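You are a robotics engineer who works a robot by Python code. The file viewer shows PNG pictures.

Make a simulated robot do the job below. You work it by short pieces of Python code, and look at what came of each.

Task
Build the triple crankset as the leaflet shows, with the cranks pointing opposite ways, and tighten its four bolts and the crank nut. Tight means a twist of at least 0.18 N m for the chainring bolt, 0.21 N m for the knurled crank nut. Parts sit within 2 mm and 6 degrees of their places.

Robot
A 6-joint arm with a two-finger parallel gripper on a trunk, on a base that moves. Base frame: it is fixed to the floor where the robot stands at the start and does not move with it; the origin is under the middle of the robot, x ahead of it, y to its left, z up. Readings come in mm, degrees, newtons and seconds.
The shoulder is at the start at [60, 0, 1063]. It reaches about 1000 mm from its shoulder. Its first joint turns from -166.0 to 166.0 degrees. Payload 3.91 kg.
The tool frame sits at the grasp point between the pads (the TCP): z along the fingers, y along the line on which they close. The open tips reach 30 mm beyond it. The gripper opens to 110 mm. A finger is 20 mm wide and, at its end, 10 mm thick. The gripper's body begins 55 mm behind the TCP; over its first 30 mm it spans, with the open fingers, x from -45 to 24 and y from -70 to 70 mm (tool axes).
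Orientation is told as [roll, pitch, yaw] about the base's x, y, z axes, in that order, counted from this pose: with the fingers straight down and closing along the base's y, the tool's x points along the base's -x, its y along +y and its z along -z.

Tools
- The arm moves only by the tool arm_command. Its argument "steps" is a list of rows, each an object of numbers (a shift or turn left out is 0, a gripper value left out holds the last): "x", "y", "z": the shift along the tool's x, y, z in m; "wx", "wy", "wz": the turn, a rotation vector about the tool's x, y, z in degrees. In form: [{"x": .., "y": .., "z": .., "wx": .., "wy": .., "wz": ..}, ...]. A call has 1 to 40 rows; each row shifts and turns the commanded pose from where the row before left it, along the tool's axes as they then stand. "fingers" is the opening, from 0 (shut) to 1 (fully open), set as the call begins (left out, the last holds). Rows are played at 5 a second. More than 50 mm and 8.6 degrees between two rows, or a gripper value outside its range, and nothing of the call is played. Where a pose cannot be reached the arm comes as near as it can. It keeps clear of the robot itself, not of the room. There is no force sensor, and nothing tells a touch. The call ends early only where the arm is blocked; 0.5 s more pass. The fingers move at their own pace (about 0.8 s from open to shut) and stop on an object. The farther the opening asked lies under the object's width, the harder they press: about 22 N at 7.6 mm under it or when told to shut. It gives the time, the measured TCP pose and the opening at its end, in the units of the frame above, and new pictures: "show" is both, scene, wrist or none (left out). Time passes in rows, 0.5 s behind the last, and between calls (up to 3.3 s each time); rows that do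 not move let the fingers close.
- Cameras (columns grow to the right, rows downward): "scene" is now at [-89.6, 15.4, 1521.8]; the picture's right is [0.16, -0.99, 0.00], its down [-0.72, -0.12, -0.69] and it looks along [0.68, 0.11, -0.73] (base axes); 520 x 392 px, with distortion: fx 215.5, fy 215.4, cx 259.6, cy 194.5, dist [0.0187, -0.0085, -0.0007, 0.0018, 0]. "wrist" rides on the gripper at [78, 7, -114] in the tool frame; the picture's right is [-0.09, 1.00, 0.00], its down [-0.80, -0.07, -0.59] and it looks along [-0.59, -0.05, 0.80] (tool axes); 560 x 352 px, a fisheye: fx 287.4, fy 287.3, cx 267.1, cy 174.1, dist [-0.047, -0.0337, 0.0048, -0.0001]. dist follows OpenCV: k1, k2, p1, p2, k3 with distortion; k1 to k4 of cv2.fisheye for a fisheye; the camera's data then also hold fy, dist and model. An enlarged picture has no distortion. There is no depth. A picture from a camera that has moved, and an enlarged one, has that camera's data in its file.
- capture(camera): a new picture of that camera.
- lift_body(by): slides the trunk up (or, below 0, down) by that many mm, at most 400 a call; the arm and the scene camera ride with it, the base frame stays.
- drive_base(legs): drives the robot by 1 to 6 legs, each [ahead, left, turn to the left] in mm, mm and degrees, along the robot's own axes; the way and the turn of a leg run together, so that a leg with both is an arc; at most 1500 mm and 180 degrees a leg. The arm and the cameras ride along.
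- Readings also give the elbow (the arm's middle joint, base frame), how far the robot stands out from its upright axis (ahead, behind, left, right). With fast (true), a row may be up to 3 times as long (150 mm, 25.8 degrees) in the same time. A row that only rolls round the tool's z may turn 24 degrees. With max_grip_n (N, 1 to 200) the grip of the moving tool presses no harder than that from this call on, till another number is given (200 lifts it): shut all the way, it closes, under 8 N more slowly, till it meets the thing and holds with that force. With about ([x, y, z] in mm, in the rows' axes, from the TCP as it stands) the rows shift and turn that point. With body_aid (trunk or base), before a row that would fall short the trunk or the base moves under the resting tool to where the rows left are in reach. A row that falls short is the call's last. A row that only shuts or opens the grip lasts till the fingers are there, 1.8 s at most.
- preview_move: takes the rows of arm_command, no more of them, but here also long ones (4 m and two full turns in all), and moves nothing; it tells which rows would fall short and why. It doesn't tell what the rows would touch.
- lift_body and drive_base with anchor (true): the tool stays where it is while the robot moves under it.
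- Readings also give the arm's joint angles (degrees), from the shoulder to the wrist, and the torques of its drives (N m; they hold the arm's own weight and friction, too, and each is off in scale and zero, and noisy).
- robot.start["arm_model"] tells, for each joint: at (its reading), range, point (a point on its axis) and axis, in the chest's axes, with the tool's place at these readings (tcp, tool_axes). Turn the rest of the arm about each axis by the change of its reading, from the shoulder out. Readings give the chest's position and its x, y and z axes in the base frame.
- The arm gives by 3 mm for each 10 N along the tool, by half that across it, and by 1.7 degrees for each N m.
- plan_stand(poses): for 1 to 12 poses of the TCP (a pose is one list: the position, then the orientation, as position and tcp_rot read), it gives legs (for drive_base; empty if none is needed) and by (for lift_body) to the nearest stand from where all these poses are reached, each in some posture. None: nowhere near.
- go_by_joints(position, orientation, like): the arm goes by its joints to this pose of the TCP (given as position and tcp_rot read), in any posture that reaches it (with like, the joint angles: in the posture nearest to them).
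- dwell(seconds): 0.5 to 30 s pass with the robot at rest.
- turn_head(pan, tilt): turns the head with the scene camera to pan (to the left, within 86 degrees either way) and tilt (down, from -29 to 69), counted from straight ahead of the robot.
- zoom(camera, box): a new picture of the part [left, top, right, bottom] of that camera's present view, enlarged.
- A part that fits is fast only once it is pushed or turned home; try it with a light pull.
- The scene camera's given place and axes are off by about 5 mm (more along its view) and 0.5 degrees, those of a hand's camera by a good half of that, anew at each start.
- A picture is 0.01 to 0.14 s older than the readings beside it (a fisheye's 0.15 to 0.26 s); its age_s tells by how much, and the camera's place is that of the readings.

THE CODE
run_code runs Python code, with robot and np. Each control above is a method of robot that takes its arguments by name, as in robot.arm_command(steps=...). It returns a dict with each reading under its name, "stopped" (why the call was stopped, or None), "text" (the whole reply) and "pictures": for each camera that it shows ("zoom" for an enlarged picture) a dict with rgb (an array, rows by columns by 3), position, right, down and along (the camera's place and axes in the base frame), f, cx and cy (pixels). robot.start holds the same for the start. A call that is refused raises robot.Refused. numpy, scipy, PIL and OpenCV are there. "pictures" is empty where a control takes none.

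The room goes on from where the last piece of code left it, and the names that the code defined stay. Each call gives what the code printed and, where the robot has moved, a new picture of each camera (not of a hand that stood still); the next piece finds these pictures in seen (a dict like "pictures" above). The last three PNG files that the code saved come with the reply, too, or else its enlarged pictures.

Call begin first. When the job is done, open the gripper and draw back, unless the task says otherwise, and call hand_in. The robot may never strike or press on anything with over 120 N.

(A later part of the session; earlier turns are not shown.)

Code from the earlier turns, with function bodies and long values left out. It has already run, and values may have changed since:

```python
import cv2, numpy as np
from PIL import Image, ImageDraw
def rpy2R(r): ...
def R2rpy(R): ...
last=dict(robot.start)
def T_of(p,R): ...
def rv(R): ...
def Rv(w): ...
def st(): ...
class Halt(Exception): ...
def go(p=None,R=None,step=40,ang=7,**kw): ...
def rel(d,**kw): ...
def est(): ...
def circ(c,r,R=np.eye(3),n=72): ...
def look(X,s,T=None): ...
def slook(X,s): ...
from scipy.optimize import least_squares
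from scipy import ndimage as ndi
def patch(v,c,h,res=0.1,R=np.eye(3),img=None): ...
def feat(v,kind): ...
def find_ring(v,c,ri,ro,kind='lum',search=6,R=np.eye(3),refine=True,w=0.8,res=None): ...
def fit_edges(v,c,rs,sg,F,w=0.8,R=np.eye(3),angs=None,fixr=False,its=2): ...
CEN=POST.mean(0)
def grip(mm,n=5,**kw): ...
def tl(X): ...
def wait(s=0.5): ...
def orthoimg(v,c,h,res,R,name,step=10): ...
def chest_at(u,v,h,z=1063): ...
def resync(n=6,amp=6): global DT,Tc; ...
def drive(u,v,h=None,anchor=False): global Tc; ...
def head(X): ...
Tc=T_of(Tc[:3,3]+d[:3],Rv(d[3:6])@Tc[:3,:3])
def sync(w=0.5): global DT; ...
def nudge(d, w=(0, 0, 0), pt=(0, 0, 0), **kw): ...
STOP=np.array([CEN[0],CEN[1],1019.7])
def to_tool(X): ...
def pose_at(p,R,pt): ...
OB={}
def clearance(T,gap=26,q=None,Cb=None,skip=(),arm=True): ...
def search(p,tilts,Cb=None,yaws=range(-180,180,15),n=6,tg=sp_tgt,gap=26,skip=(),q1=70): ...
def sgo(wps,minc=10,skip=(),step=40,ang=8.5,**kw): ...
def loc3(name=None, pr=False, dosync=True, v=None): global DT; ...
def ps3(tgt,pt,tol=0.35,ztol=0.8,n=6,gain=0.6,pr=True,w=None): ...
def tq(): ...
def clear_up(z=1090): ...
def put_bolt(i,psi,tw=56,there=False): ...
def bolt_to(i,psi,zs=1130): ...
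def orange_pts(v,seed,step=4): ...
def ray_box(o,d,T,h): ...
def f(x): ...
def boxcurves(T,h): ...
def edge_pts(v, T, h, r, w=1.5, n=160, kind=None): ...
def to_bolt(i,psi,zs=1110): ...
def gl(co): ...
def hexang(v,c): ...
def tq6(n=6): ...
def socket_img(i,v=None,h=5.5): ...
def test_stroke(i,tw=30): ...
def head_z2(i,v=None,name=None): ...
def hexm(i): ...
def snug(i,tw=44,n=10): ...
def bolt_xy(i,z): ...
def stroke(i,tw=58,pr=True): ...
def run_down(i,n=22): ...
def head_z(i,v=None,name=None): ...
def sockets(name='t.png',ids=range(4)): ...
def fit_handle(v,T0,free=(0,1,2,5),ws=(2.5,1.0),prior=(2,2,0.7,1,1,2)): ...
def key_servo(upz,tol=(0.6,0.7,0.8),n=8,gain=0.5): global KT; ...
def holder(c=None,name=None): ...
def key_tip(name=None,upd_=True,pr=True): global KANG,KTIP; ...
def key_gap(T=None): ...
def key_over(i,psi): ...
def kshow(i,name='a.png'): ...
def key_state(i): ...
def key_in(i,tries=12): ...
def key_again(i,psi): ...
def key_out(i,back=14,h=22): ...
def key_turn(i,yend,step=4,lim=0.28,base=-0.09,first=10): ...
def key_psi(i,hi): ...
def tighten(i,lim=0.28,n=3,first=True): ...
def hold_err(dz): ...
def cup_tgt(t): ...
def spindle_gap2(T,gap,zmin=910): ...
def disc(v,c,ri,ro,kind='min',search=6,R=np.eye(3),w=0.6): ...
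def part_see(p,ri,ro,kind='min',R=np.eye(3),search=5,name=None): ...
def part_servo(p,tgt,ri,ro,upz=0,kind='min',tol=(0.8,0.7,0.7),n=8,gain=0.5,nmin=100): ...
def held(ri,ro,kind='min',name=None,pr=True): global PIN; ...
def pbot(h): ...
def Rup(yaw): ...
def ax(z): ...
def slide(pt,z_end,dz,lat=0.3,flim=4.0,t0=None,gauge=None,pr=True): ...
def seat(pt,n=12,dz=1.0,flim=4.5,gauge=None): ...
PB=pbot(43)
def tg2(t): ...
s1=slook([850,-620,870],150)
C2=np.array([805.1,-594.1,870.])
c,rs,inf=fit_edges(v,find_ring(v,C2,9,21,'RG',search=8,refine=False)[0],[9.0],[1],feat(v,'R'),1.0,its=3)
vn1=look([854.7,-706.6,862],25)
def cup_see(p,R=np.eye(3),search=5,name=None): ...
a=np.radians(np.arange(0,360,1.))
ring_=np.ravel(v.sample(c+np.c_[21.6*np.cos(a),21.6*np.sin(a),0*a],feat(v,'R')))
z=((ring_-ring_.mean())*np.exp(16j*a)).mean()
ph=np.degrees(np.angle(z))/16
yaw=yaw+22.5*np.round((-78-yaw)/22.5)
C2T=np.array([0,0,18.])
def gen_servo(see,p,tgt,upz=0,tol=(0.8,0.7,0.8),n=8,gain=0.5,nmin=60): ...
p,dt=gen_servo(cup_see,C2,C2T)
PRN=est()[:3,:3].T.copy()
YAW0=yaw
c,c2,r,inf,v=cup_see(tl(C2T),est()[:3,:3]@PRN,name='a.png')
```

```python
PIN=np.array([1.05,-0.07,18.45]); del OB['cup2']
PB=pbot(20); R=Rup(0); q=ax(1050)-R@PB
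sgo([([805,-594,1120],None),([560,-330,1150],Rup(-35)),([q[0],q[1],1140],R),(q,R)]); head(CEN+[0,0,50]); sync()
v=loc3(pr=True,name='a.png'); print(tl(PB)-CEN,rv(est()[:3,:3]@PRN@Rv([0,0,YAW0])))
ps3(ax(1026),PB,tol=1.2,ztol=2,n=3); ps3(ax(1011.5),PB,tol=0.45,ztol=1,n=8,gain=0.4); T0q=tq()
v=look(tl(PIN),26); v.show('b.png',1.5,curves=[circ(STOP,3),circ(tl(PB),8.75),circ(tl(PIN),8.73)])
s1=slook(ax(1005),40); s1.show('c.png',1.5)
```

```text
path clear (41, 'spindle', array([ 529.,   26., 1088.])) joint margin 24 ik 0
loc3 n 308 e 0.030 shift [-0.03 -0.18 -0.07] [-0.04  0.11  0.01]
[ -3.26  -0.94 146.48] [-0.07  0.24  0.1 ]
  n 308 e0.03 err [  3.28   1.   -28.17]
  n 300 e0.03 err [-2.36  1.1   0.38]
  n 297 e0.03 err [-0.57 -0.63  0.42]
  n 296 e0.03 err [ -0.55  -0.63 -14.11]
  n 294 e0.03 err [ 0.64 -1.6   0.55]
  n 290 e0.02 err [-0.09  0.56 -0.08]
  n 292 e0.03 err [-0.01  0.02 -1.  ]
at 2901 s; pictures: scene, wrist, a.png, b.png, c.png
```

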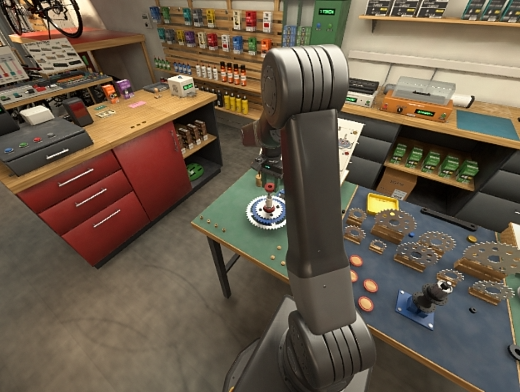

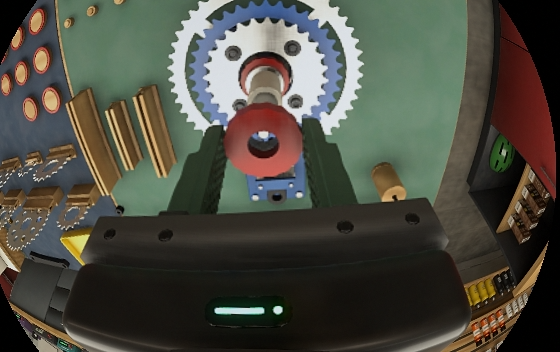

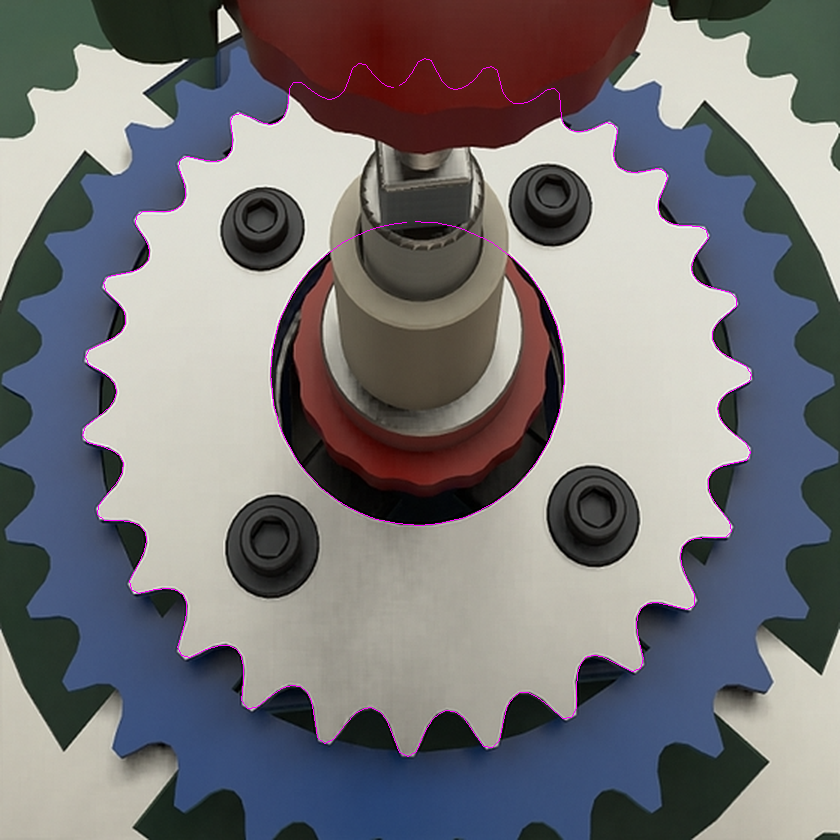

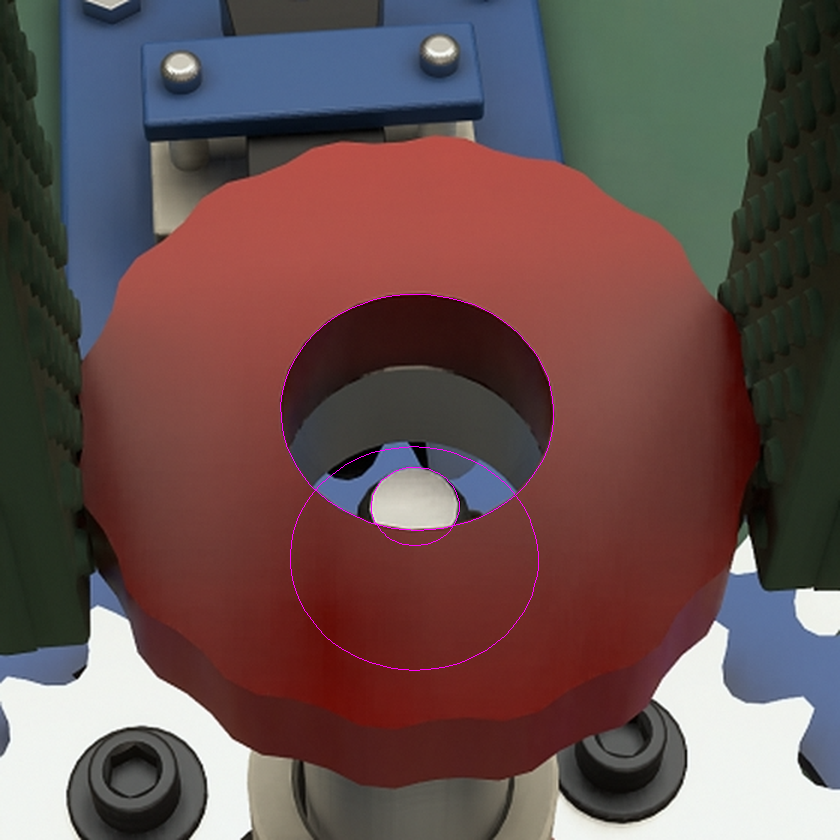

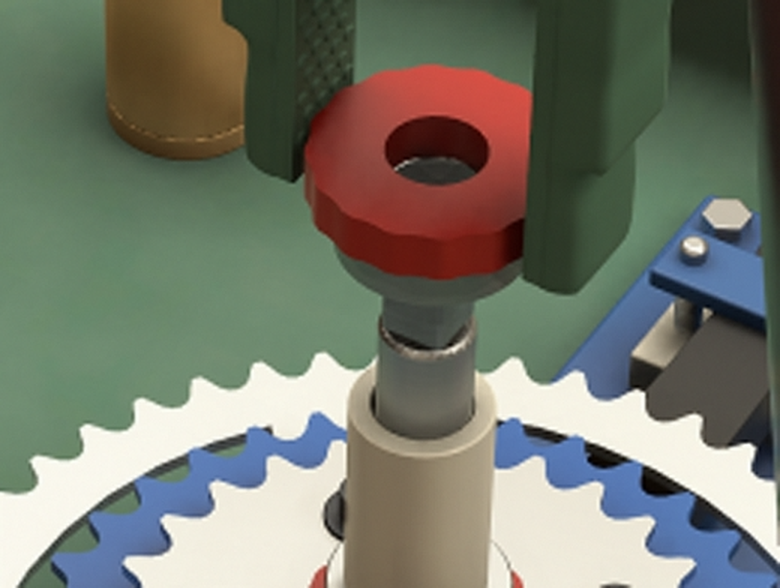

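```python
ok=slide(PB,1003,1.5,t0=T0q,flim=3) and slide(PB,996,3,t0=T0q) and slide(PB,988,1.5,t0=T0q,flim=3) and slide(PB,976,4,t0=T0q,lat=0.4,flim=4); print(ok)
if ok: print(seat(PB,flim=4))
v=look(tl(PIN),30); v.show('b.png',1.5,curves=[circ(tl(PIN),8.73)])
s1=slook(ax(970),50); s1.show('a.png',1.5)
```

```text
[  -0.66   -0.2  1010.32] n 290 dtq [ 0.02 -0.06  0.01  0.   -0.01]
   [   0.67   -0.05 1008.06] n 291 dtq [-0.07 -0.42  0.01  0.01  0.01]
   [  -0.23   -0.04 1007.29] n 288 dtq [ 0.01 -0.29  0.12  0.01  0.  ]
   [  -0.54   -0.37 1006.01] n 284 dtq [ 0.32 -0.23  0.18 -0.11  0.01]
   [  -0.51   -0.39 1003.82] n 283 dtq [ 0.94 -0.38  0.4  -0.37  0.02]
   [  -0.54   -0.63 1003.34] n 283 dtq [ 2.31  0.22  0.69 -0.73  0.05]
   [  -0.64   -0.54 1001.97] n 280 dtq [ 1.3   0.33  0.43 -0.5   0.05]
   [ -0.59  -0.49 999.58] n 279 dtq [ 2.56  0.05  0.31 -0.86 -0.2 ]
   [ -0.13  -0.02 996.04] n 278 dtq [ 2.81  0.31  0.52 -1.01 -0.1 ]
   [ -0.01   0.09 994.95] n 278 dtq [ 2.57  1.    0.66 -0.91 -0.2 ]
   [ -0.4   -0.36 992.63] n 277 dtq [ 2.51  0.12  0.67 -0.85 -0.03]
   [ -0.38  -0.22 991.56] n 277 dtq [ 2.72  0.22  0.4  -0.94 -0.15]
   [ -0.16   0.07 989.29] n 273 dtq [ 3.12  0.12 -0.18 -1.11 -0.47]
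   [ -0.17   0.03 987.46] n 273 dtq [ 2.76  0.45  0.44 -0.94 -0.28]
   [ -0.16  -0.03 982.81] n 260 dtq [ 2.54  0.05  0.48 -0.87 -0.29]
   [ -0.21  -0.05 979.9 ] n 258 dtq [ 2.82  0.18  0.71 -0.93 -0.1 ]
   [ -0.26  -0.01 975.93] n 256 dtq [ 2.87 -0.06  0.76 -0.93 -0.13]
True
   [ -0.25  -0.1  974.61] dtq [-0.16  0.04  0.03 -0.01 -0.07]
   [ -0.27  -0.04 974.71] dtq [ 0.13  0.33 -0.86 -0.14 -0.46]
   [ -0.24  -0.04 974.64] dtq [ 0.04  1.2  -0.37 -0.02 -0.6 ]
   [ -0.22  -0.05 974.57] dtq [-0.05  2.24  0.06  0.14 -0.67]
   [ -0.16  -0.05 974.38] dtq [-0.29  3.45  1.4   0.47 -0.29]
   [ -0.2    0.02 974.61] dtq [-1.75  5.61  2.23  1.08 -0.51]
True
at 2927 s; pictures: scene, wrist, b.png, a.png
```

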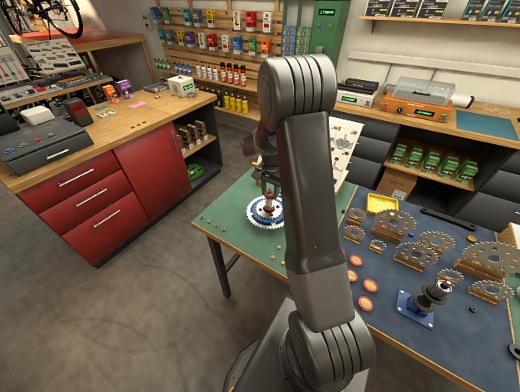

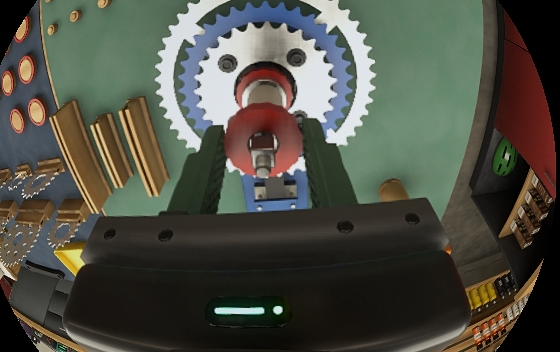

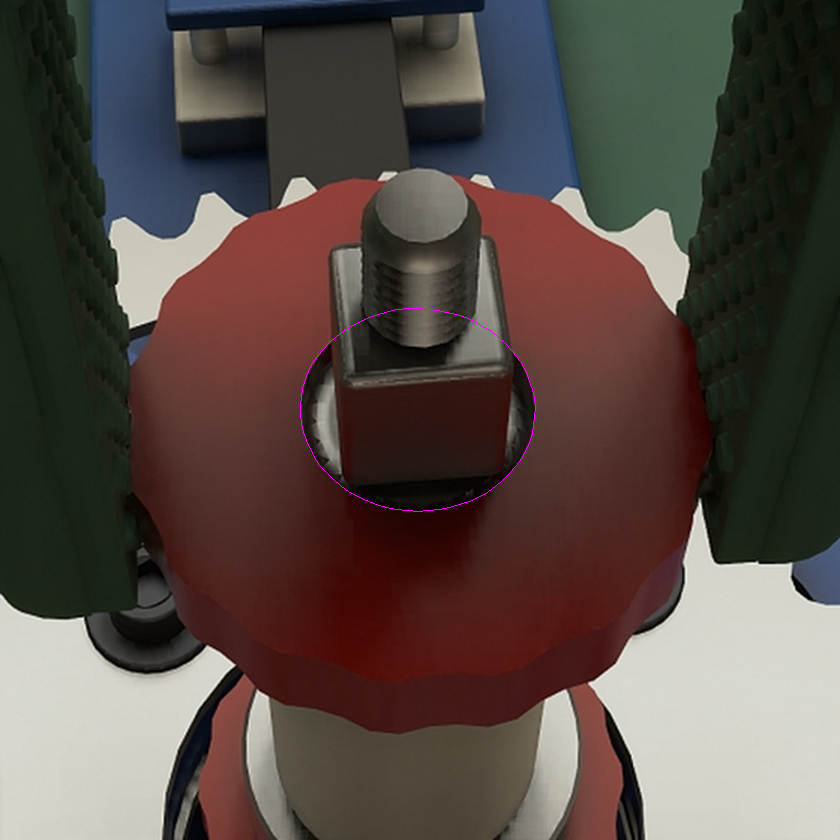

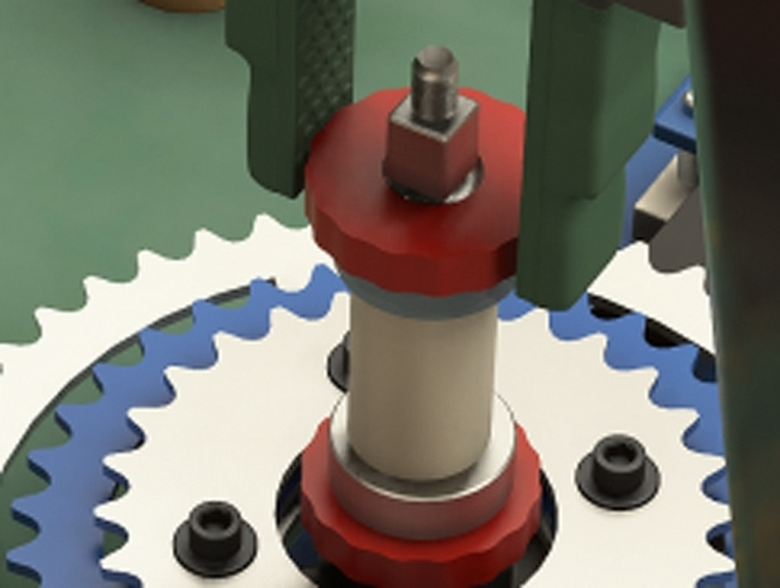

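```python
nudge([0,0,3.6],pt=PB,step=1.8); grip(62,5); wait(); rel([0,0,15],step=5); rel([0,0,60],step=20)
loc3(pr=True); v=look(ax(1000),30); v.show('a.png',1.5,curves=[circ(STOP+[0,0,0.4],3),circ(ax(994.6),8.73),circ(ax(994.6),22)])
OB['spindle']=np.vstack([OB['spindle'],circ(ax(994),22,n=12),circ(ax(985),22,n=12)])
for b in ((118,-580),(118,-640)):
    Cb=chest_at(b[0],b[1],0,1111.5)
    for p in ([925,-654,885],[915,-654,980],[890,-654,1085]):
        print(b,p,clearance(T_of(p,rpy2R([0,0,90])),44,q=[5,75,30,0,70,-95],Cb=Cb,skip=('crank',)))
    print('station',clearance(T_of([472,25,1030],rpy2R([0,0,180])),24,q=[-55,60,50,0,70,-120],Cb=Cb))
```

```text
loc3 n 296 e 0.027 shift [ 0.22 -0.24  0.65] [-0.02 -0.01  0.09]
(118, -580) [925, -654, 885] ([('nut', 45), ('leafR', 81), ('gears', 103)], array([  1.,  80.,  26.,  -0.,  74., -91.]), np.float64(0.0), 24)
(118, -580) [915, -654, 980] ([('leafR', 45), ('nut', 93), ('gears', 129)], array([  1.,  71.,  29.,  -0.,  80., -91.]), np.float64(0.0), 27)
(118, -580) [890, -654, 1085] ([('leafR', 41), ('spr8', 171), ('nut', 191)], array([  1.,  62.,  31.,  -0.,  87., -91.]), np.float64(0.0), 28)
station ([('spindle', 27), ('racks', 165), ('key', 214)], array([ -70.,   58.,   48.,   -0.,   74., -110.]), np.float64(0.0), 41)
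(118, -640) [925, -654, 885] ([('nut', 45), ('leafR', 81), ('spr8', 99)], array([ -4.,  79.,  27.,  -0.,  73., -86.]), np.float64(0.0), 25)
(118, -640) [915, -654, 980] ([('leafR', 45), ('nut', 93), ('gears', 129)], array([ -4.,  71.,  30.,  -0.,  79., -86.]), np.float64(0.0), 28)
(118, -640) [890, -654, 1085] ([('leafR', 41), ('spr8', 171), ('nut', 191)], array([ -4.,  61.,  33.,  -0.,  86., -86.]), np.float64(0.0), 29)
station ([('spindle', 27), ('racks', 165), ('key', 214)], array([ -71.,   66.,   31.,   -0.,   83., -109.]), np.float64(0.0), 29)
at 2933 s; pictures: scene, wrist, a.png
```

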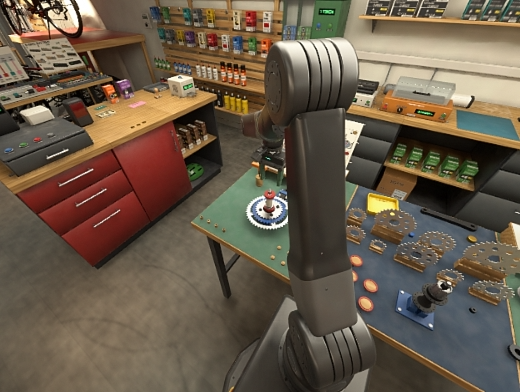

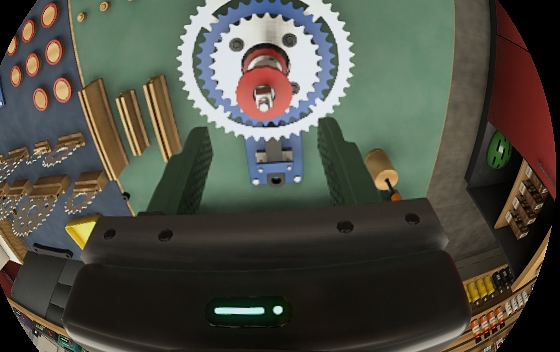

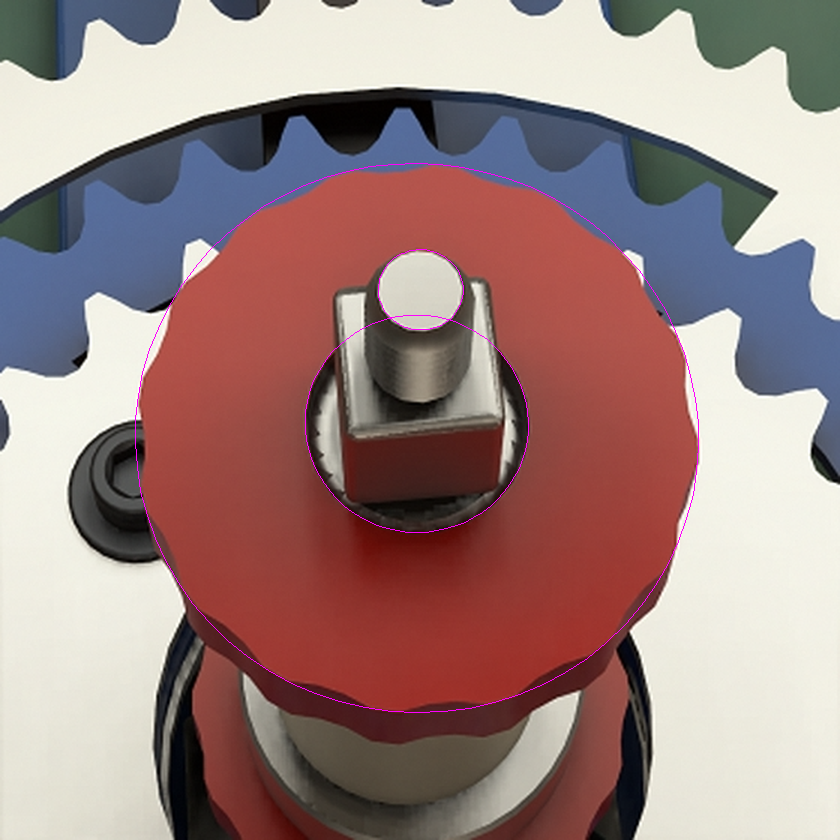

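```python
vsq=v
def fit_square(v,c,h,yaw,F,sg=1,w=0.8,R=np.eye(3),sides=(0,1,2,3),span=0.7,its=3,fixh=False):
    c=np.array(c,float)
    for it in range(its):
        Q=[];S_=[]
        for k in sides:
            t=np.radians(yaw+90*k);n=np.array([np.cos(t),np.sin(t)]);tg=np.array([-n[1],n[0]]);P_=n*h+np.linspace(-span*h,span*h,15)[:,None]*tg
            tt=np.linspace(-w,w,41);X=P_[:,None,:]+n*tt[None,:,None];Pp=v.sample(c+np.concatenate([X,0*X[...,:1]],-1)@R.T,F)
            D=ndi.gaussian_filter1d(Pp,2,axis=1,order=1,mode='nearest');D=np.abs(D) if sg==0 else D*sg;j=D.argmax(1)
            Q+=list(P_+n*tt[j][:,None]);S_+=[k]*15
        Q=np.array(Q);S_=np.array(S_)
        def f_(x):
            t=np.radians(x[2]+90*S_);return np.r_[(Q[:,0]-x[0])*np.cos(t)+(Q[:,1]-x[1])*np.sin(t)-x[3],(x[3]-h)*(5 if fixh else 0.01)]
        s=least_squares(f_,[0,0,yaw,h],loss='cauchy',f_scale=0.06);c=c+R@np.r_[s.x[:2],0];yaw=s.x[2];h=s.x[3];w=max(0.4,w*0.7)
    return c,h,yaw,dict(rms=round(float(np.median(abs(s.fun))),3),n=int((abs(s.fun)<0.15).sum()))
print(fit_square(vsq,ax(1007.9),5.9,0,feat(vsq,'RG'),sg=1,w=0.6,sides=(1,3),fixh=False))
sgo([([528,25,1160],None),([520,-330,1170],[0,0,45])]); drive(85,-600,0); drive(116,-600,0); resync(4); head([900,-640,870])
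grip(50,2); sgo([([700,-630,1150],[0,0,90]),([890,-630,1090],None),([920,-640,1000],None)],skip=('crank',)); sync(); st()
vc1=look([925,-650,866],110); vc1.show('a.png',2)
```

```text
(array([ 536.65,   26.67, 1007.9 ]), np.float64(5.739447840703606), np.float64(4.744257125237487), {'rms': 0.156, 'n': 14})
path clear (62, 'spindle', array([ 530.,   26., 1108.])) joint margin 39 ik 0
base [  83.23 -597.97    0.7 ] None
base [ 112.73 -601.41    0.6 ] None
resync [ 0.56 -1.47 -0.15 -0.03 -0.01  0.11] sd [0.53 0.64 0.39 0.08 0.08 0.11]
path clear (57, 'leafR', array([ 920., -640., 1000.])) joint margin 24 ik 0
t2952 cmd [ 920. -640. 1000.] [ 0.  0. 90.] | meas-cmd [-1.94  2.61  1.3 ] [ 0.3  0.1 -0.1] gap 49.5 J [-1.3, 70.3, 0.0, 26.9, 0.3, 82.7, -88.1]
at 2952 s; pictures: scene, wrist, a.png
```

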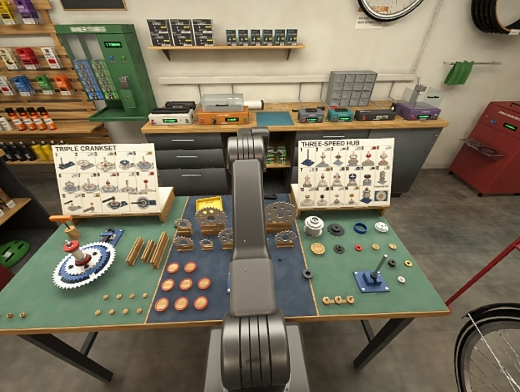

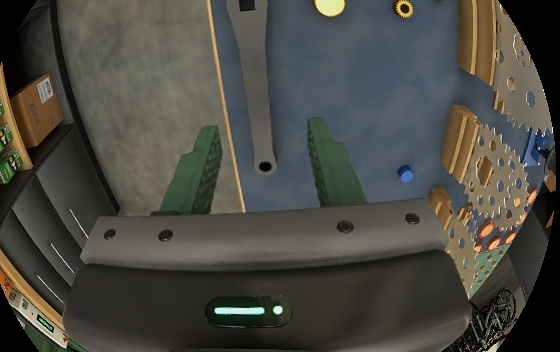

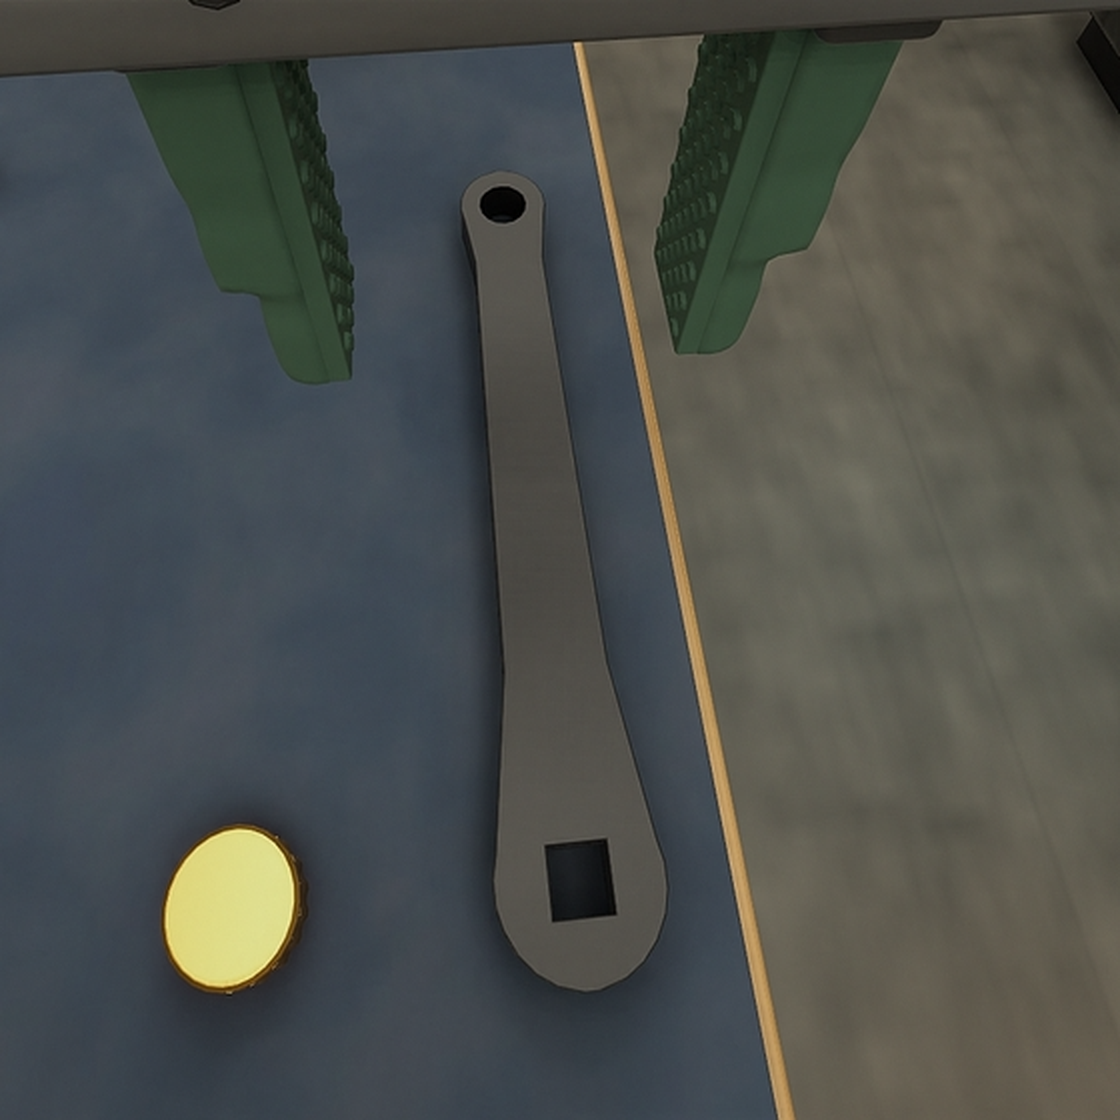

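```python
def crank_see(v,z,sq=None,pd=None):
    F=ndi.gaussian_filter(feat(v,'R'),0.6);out={}
    if sq is not None:
        c=find_ring(v,[sq[0],sq[1],z],0,6.3,'dark',search=8,refine=False)[0];out['sq']=fit_square(v,c,6.4,90,F,sg=1,w=1.2)
    if pd is not None:
        c=find_ring(v,[pd[0],pd[1],z],0,6.5,'dark',search=8,refine=False)[0];out['pd']=fit_edges(v,c,[6.6],[1],F,1.0,its=3)
    return out
for z in (864,866,868): print(z,crank_see(vc1,z,(925.6,-709),(924,-540)))
orthoimg(vc1,[925,-625,866],105,0.2,Rv([0,0,90]),'a.png'); im=Image.open('a.png'); im.crop((0,380,im.width,im.height-380)).save('a.png')
sgo([([890,-655,960],None)],skip=('crank',)); sync()
vc2=look([925,-700,862],35); vc2.show('b.png',1.5); vc3=look([924,-545,862],25); vc3.show('c.png',1.5)
for z in (864,866,868): print(z,crank_see(vc2,z,(925.6,-709)),crank_see(vc3,z,None,(924,-540)))
```

```text
864 {'sq': (array([ 928.7 , -710.44,  864.  ]), np.float64(6.526716578550376), np.float64(90.12445445841313), {'rms': 0.058, 'n': 38}), 'pd': (array([ 926.64, -539.37,  864.  ]), [np.float64(6.949179424240805)], {'rms': 0.067, 'n': 88})}
866 {'sq': (array([ 928.53, -710.51,  866.  ]), np.float64(6.480010333219182), np.float64(90.4286687967259), {'rms': 0.06, 'n': 35}), 'pd': (array([ 926.51, -540.82,  866.  ]), [np.float64(6.893512431169906)], {'rms': 0.065, 'n': 89})}
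868 {'sq': (array([ 928.37, -710.58,  868.  ]), np.float64(6.425694416076866), np.float64(90.36135851520575), {'rms': 0.067, 'n': 37}), 'pd': (array([ 926.37, -542.22,  868.  ]), [np.float64(6.848177364151518)], {'rms': 0.07, 'n': 89})}
path clear (40, 'leafR', array([ 890., -655.,  960.])) joint margin 31 ik 0
864 {'sq': (array([ 930.64, -710.13,  864.  ]), np.float64(6.584521132001807), np.float64(90.25169926661357), {'rms': 0.051, 'n': 34})} {'pd': (array([ 927.3 , -538.42,  864.  ]), [np.float64(7.01046797456232)], {'rms': 0.06, 'n': 88})}
866 {'sq': (array([ 930.19, -710.36,  866.  ]), np.float64(6.520819322217861), np.float64(90.32584847234449), {'rms': 0.081, 'n': 32})} {'pd': (array([ 926.86, -540.27,  866.  ]), [np.float64(6.9442494855047014)], {'rms': 0.061, 'n': 88})}
868 {'sq': (array([ 929.73, -710.6 ,  868.  ]), np.float64(6.462968926776027), np.float64(90.16959082607359), {'rms': 0.047, 'n': 34})} {'pd': (array([ 926.43, -542.11,  868.  ]), [np.float64(6.877962018291995)], {'rms': 0.06, 'n': 88})}
at 2953 s; pictures: scene, wrist, a.png, b.png, c.png
```

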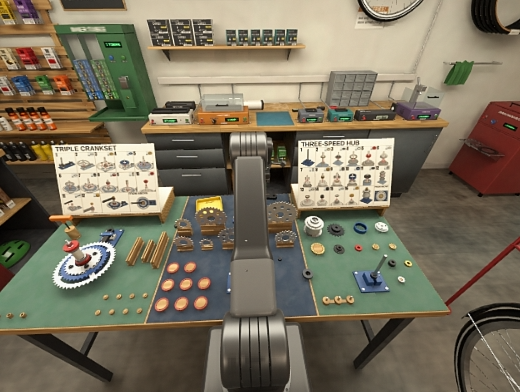

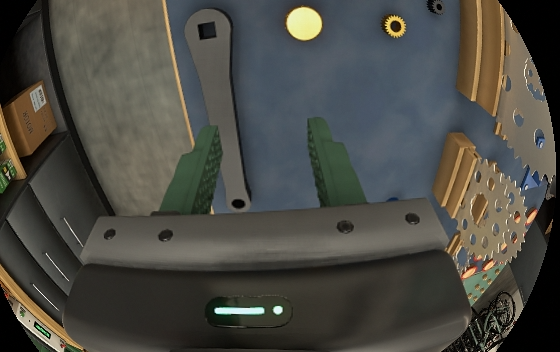

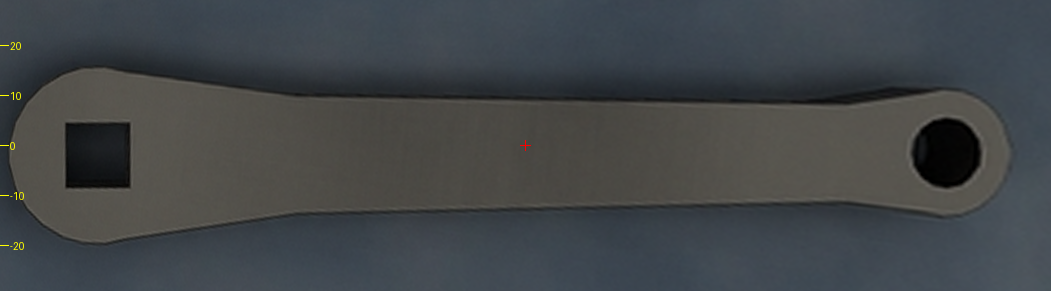

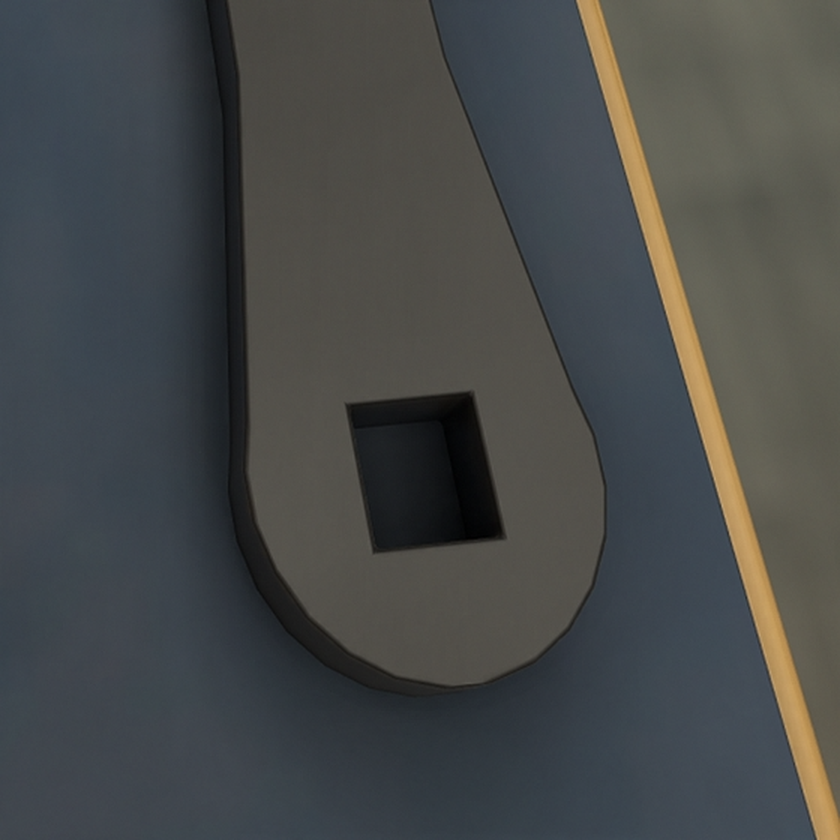

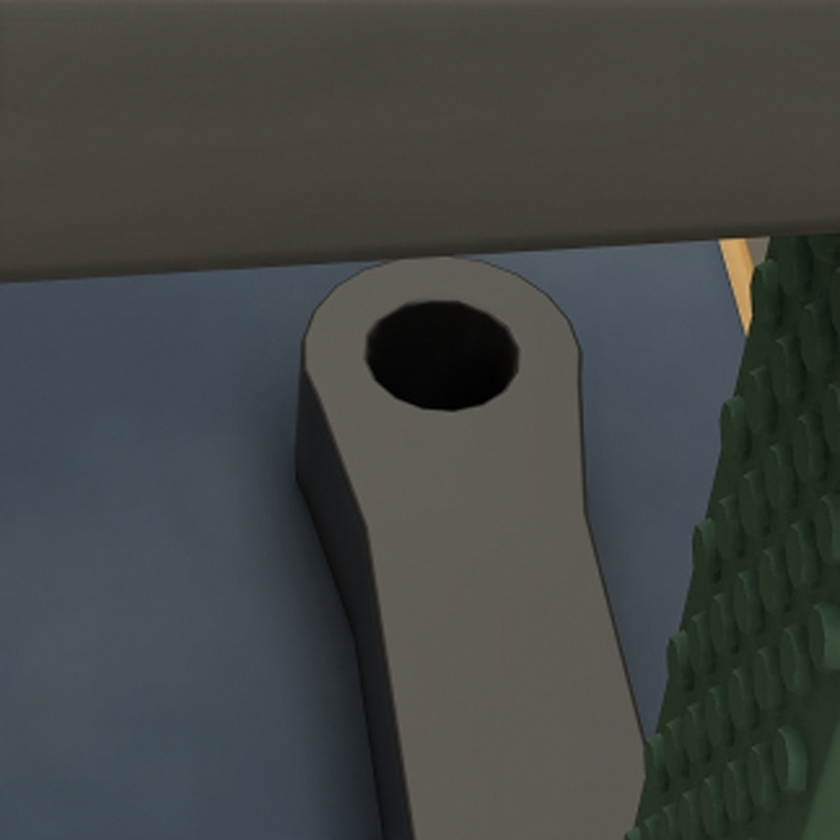

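```python
SQ=np.array([929.3,-710.4,866.]); SQT=np.array([56,0,15.3]); HSQ=6.5
def sq_see(p,R=np.eye(3),yaw=90.5,search=6,name=None):
    v=look(p,16);F=ndi.gaussian_filter(feat(v,'R'),0.6)
    c=find_ring(v,p,0,6.3,'dark',search=search,R=R,refine=False)[0] if search else p
    c,h,y,inf=fit_square(v,c,HSQ,yaw,F,sg=1,w=1.0,R=R);o=v.T[:3,3];c2=o+(c-o)*HSQ/h;inf['yaw']=y
    if name: v.show(name,1.5,curves=[circ(c,h*2**.5,R@Rv([0,0,y+45]),n=4)])
    return c,c2,h,inf,v
R=rpy2R([0,0,90.8]); print(clearance(pose_at(SQ,R,SQT),42,skip=('crank',)))
grip(42,2); q=SQ-R@SQT; sgo([(q+[0,0,45],R)],skip=('crank',))
gen_servo(sq_see,SQ,SQT,upz=22,tol=(1.5,1.5,2),n=4,nmin=25); p,dt=gen_servo(sq_see,SQ,SQT,upz=0.3,tol=(0.8,1.0,0.8),nmin=25)
print(sq_see(p,name='a.png')[:4]); st(); v=look(tl([20,0,20]),55); v.show('b.png',1.5)
```

```text
([('nut', 47), ('leafR', 82), ('spr8', 98)], array([ -0.,  81.,  25.,  -0.,  75., -90.]), np.float64(0.0), 23)
path clear (50, 'leafR', array([ 909., -655.,  943.])) joint margin 23 ik 0
  part [ 929.15 -710.42  866.  ] z by size 866.6 6.5272842849401815 err [ 0.15 -0.38 -0.45] 3
  part [ 929.02 -710.7   866.  ] z by size 865.9 6.494713629798477 err [ 0.28 -0.71 -0.75] 4
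(array([ 929.04, -710.7 ,  866.  ]), array([ 929.05, -710.67,  865.84]), np.float64(6.491873480622152), {'rms': 0.023, 'n': 42, 'yaw': np.float64(90.19294072510989)})
t2964 cmd [ 927.97 -655.39  882.41] [ 0.   0.  90.8] | meas-cmd [-0.38 -0.09  0.09] [0.3 0.1 0. ] gap 42.0 J [0.0, 80.2, 0.0, 25.2, 0.2, 74.4, -90.5]
at 2964 s; pictures: scene, wrist, a.png, b.png
```

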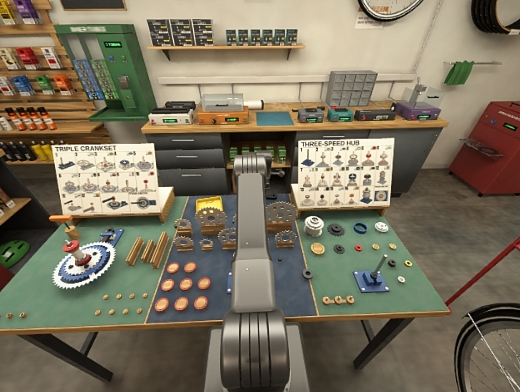

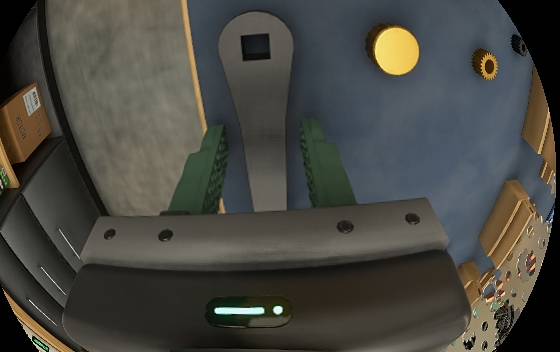

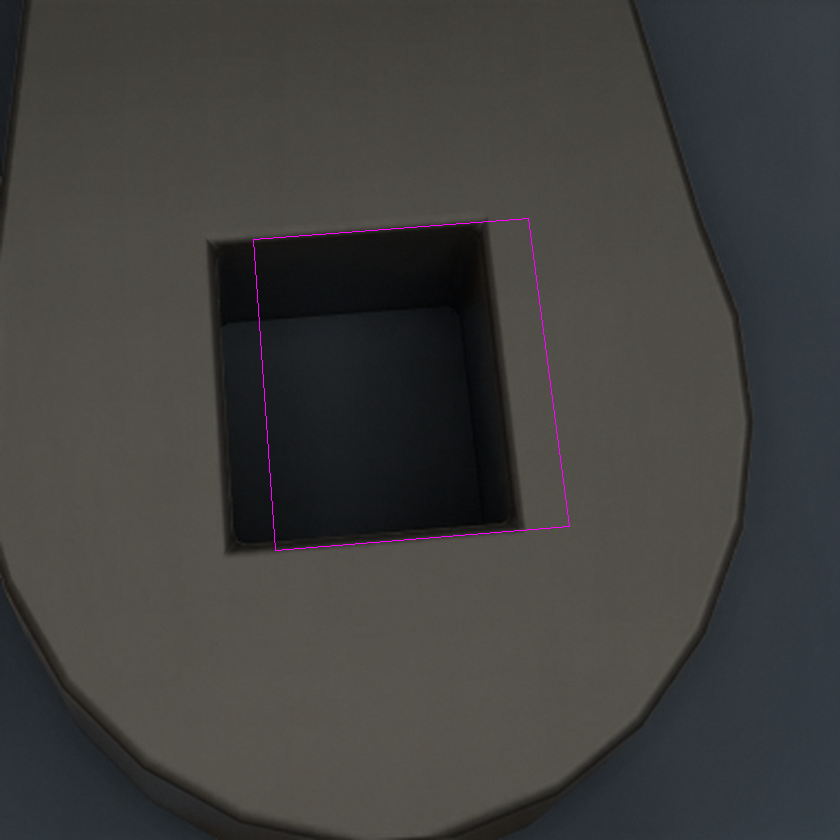

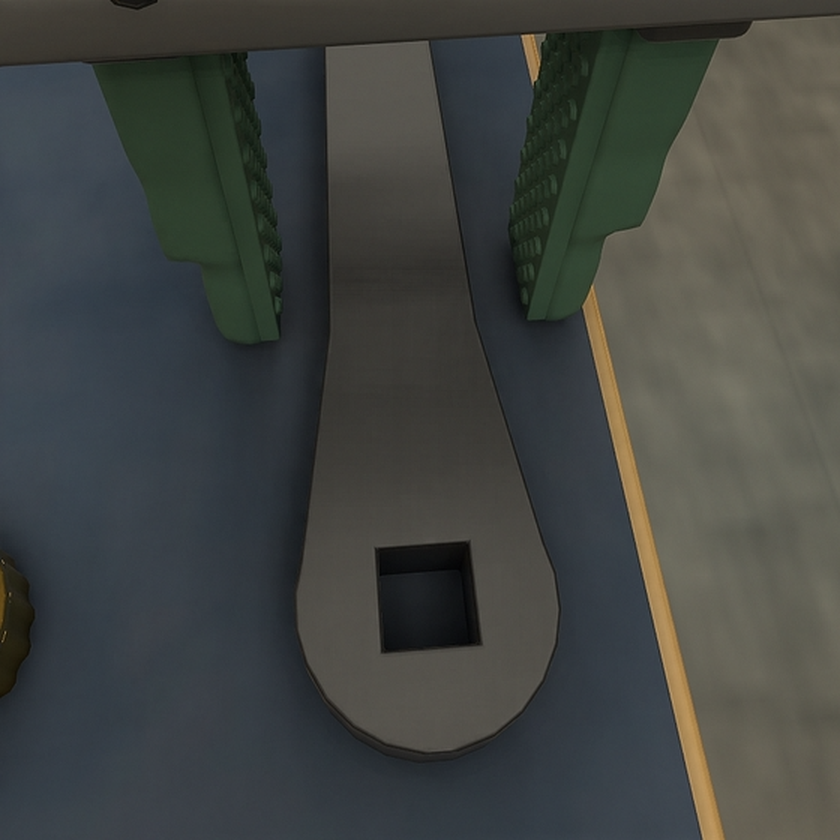

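```python
def sq_see(p,R=np.eye(3),yaw=90.5,search=4,name=None):
    v=look(p,16);F=ndi.gaussian_filter(feat(v,'R'),0.6);Ry=R@Rv([0,0,yaw])
    P_,g=patch(v,p,HSQ+search+1.5,0.1,Ry,F);k=np.arange(-75,76)*0.1;m=np.maximum(*np.abs(np.meshgrid(k,k)))
    K=((m>HSQ+0.1)&(m<HSQ+0.9)).astype(np.float32);K/=K.sum();K2=((m<HSQ-0.05)&(m>HSQ-0.6)).astype(np.float32);K-=K2/K2.sum()
    C=cv2.matchTemplate(P_.astype(np.float32),K,cv2.TM_CCORR);i,j=np.unravel_index(C.argmax(),C.shape);c=np.array(p,float)+Ry@np.array([g[i+75],g[j+75],0])
    c,h,y,inf=fit_square(v,c,HSQ,yaw,F,sg=1,w=0.6,R=R);o=v.T[:3,3];c2=o+(c-o)*HSQ/h;inf['yaw']=y
    if name: v.show(name,1.5,curves=[circ(c,h*2**.5,R@Rv([0,0,y+45]),n=4)])
    return c,c2,h,inf,v
print(sq_see(SQ,name='a.png')[:4])
p,dt=gen_servo(sq_see,SQ,SQT,upz=0.3,tol=(0.8,0.8,0.8),nmin=45)
c,c2,h,inf,v=sq_see(p,name='a.png'); print(c,c2,h,inf); st()
v.show('a.png',1.5,curves=[circ(c,h*2**.5,Rv([0,0,inf['yaw']+45]),n=4),circ(c-[0,0,16],6.2*2**.5,Rv([0,0,inf['yaw']+45]),n=4)])
```

```text
(array([ 926.85, -710.68,  866.  ]), array([ 926.83, -710.73,  866.25]), np.float64(6.512281227072193), {'rms': 0.033, 'n': 46, 'yaw': np.float64(90.14587303563827)})
  part [ 926.71 -711.09  866.  ] z by size 867.2 6.56059157928857 err [-0.55  0.55 -0.47] 1
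[ 926.73 -711.1   866.  ] [ 926.66 -711.33  867.2 ] 6.560115406850874 {'rms': 0.042, 'n': 57, 'yaw': np.float64(90.21222379901091)}
t2965 cmd [ 927.27 -655.18  882.01] [ 0.   0.  90.8] | meas-cmd [-0.84  0.12  0.59] [0.3 0.1 0. ] gap 42.0 J [0.0, 80.1, 0.0, 25.6, 0.2, 74.1, -90.4]
at 2965 s; pictures: scene, wrist, a.png
```

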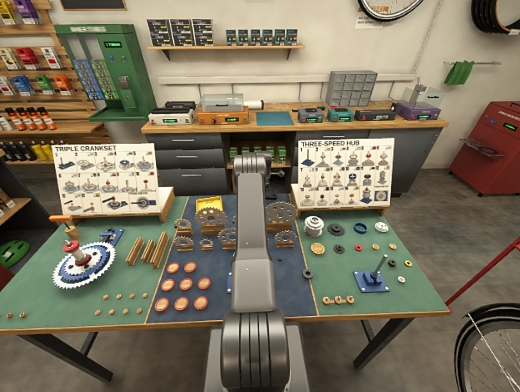

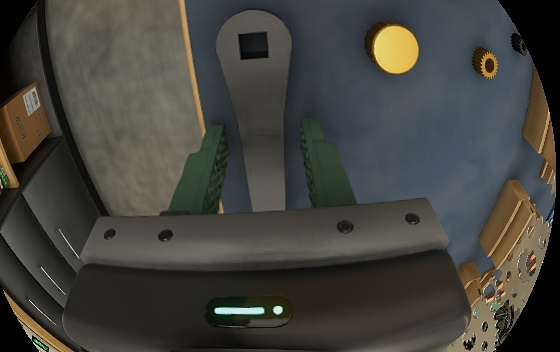

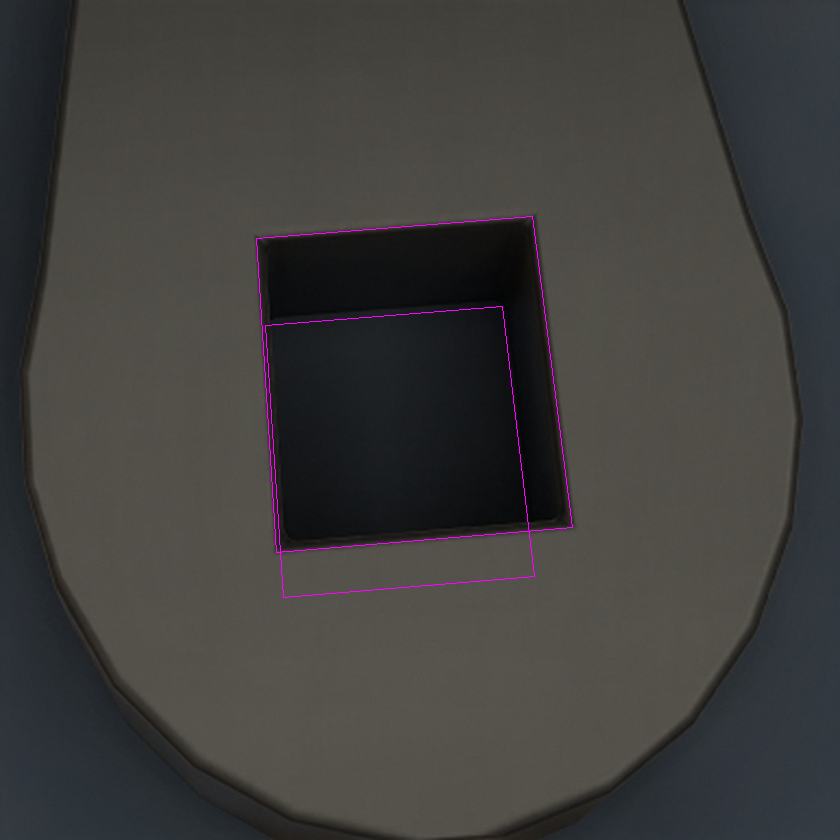

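```python
nudge([0,0,-0.2],w=[0,0,-0.55]); sync()
c,c2,h,inf,v=sq_see(p); print(to_tool(c),inf,R2rpy(est()[:3,:3]))
grip(0,6); wait(); sync(); st(); PRN=est()[:3,:3].T.copy(); YAW0=90.2
def crank_held(name=None):
    global PIN
    R=est()[:3,:3]@PRN;c,c2,h,inf,v=sq_see(tl(PIN),R,search=2.5);y=inf['yaw']
    # far bottom edge of the hole, for the tilt
    cb=fit_square(v,c-R[:,2]*15.5,6.2,y,ndi.gaussian_filter(feat(v,'lum'),0.6),sg=0,w=1.0,R=R,sides=(0,),fixh=True,its=1)[0]
    print('square',to_tool(c),to_tool(c2),'h %.2f'%h,inf,'bottom edge shift',(R.T@(cb-c))[:2])
    if name: v.show(name,1.5,curves=[circ(c,h*2**.5,R@Rv([0,0,y+45]),n=4),circ(c-R[:,2]*15.5,6.2*2**.5,R@Rv([0,0,y+45]),n=4)])
    return to_tool(c),to_tool(c2),y
PIN=to_tool(c); HSQ=6.52; crank_held()
assert 21<last['finger_gap']<25
t0=tq(); rel([0,0,8],step=2.5); sync(); crank_held(); rel([-3,0,25],step=8); sync(); crank_held('a.png'); print(tq()-t0)
```

```text
[56.42  0.12 16.5 ] {'rms': 0.028, 'n': 50, 'yaw': np.float64(90.23002337876409)} [ 0.01 -0.2  90.41]
t2969 cmd [ 927.27 -655.18  881.81] [ 0.    0.   90.25] | meas-cmd [-1.59  0.62  0.59] [0.2  0.1  0.25] gap 23.2 J [-0.1, 80.2, 0.0, 25.3, 0.2, 74.5, -89.8]
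square [57.58  0.2  15.79] [57.61  0.21 15.61] h 6.53 {'rms': 0.026, 'n': 46, 'yaw': np.float64(90.17370278708836)} bottom edge shift [-0.    0.15]
square [57.58  0.2  15.79] [57.6   0.21 15.69] h 6.53 {'rms': 0.018, 'n': 45, 'yaw': np.float64(90.1998148576705)} bottom edge shift [-4.72  0.18]
square [57.59  0.19 15.79] [57.62  0.2  15.63] h 6.53 {'rms': 0.022, 'n': 46, 'yaw': np.float64(90.22809760273745)} bottom edge shift [0.35 0.16]
[ 0.33 -0.93  0.01 -0.47 -0.15  0.02  0.  ]
at 2972 s; pictures: scene, wrist, a.png
```

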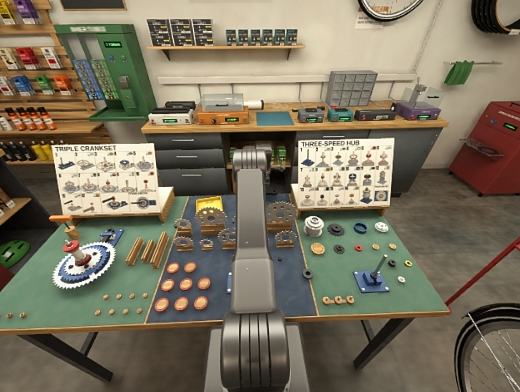

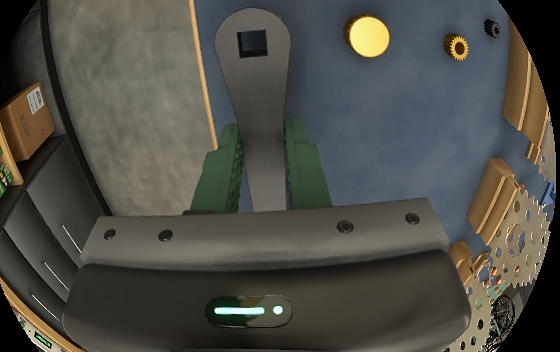

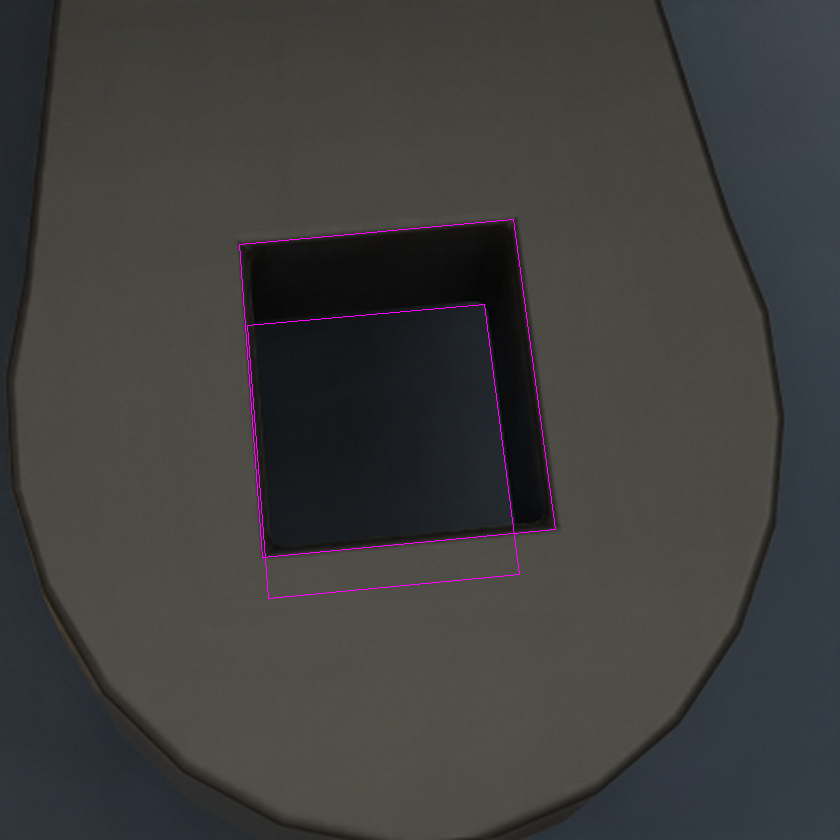

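```python
del OB['crank']; PIN=np.array([57.6,0.2,15.7]); PB=pbot(15.2)
sgo([([915,-655,980],None),([890,-655,1090],None),([720,-640,1150],None),([560,-600,1160],Rup(120))],step=30)
drive(85,-600,0); drive(82,-330,0); resync(4)
R=Rup(180.22); q=ax(1050)-R@PB; print(q)
sgo([([q[0],-150,1160],Rup(150)),([q[0],q[1],1140],R),(q,R)],step=30); head(CEN+[0,0,80]); sync(); st()
v=loc3(pr=True,name='b.png'); print(tl(PB)-CEN,rv(est()[:3,:3]@PRN@Rv([0,0,-90])))
crank_held('a.png')
```

```text
path clear (40, 'leafR', array([ 909., -655., 1008.])) joint margin 26 ik 0
base [  84.1  -597.23    0.4 ] None
base [  84.71 -332.58    0.3 ] None
resync [ 0.06  0.21 -0.11  0.03  0.02  0.09] sd [0.18 0.7  0.16 0.09 0.1  0.1 ]
[ 470.14   25.29 1081.12]
path clear (51, 'spindle', array([ 470.,   25., 1081.])) joint margin 45 ik 0
t2992 cmd [ 470.14   25.29 1081.12] [   0.17   -0.22 -179.59] | meas-cmd [-0.14 -3.05 -1.92] [-0.13  0.18 -0.21] gap 23.2 J [-54.5, 31.9, 0.0, 87.1, 0.2, 61.5, -125.4]
loc3 n 166 e 0.022 shift [ 0.12 -0.17  0.55] [-0.03 -0.04  0.  ]
[  0.09  -3.29 140.8 ] [-0.18  0.2  -0.16]
square [57.47  0.12 15.7 ] [57.23  0.04 17.04] h 6.45 {'rms': 0.017, 'n': 58, 'yaw': np.float64(90.26176238138828)} bottom edge shift [-3.54  0.  ]
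at 2992 s; pictures: scene, wrist, b.png, a.png
```

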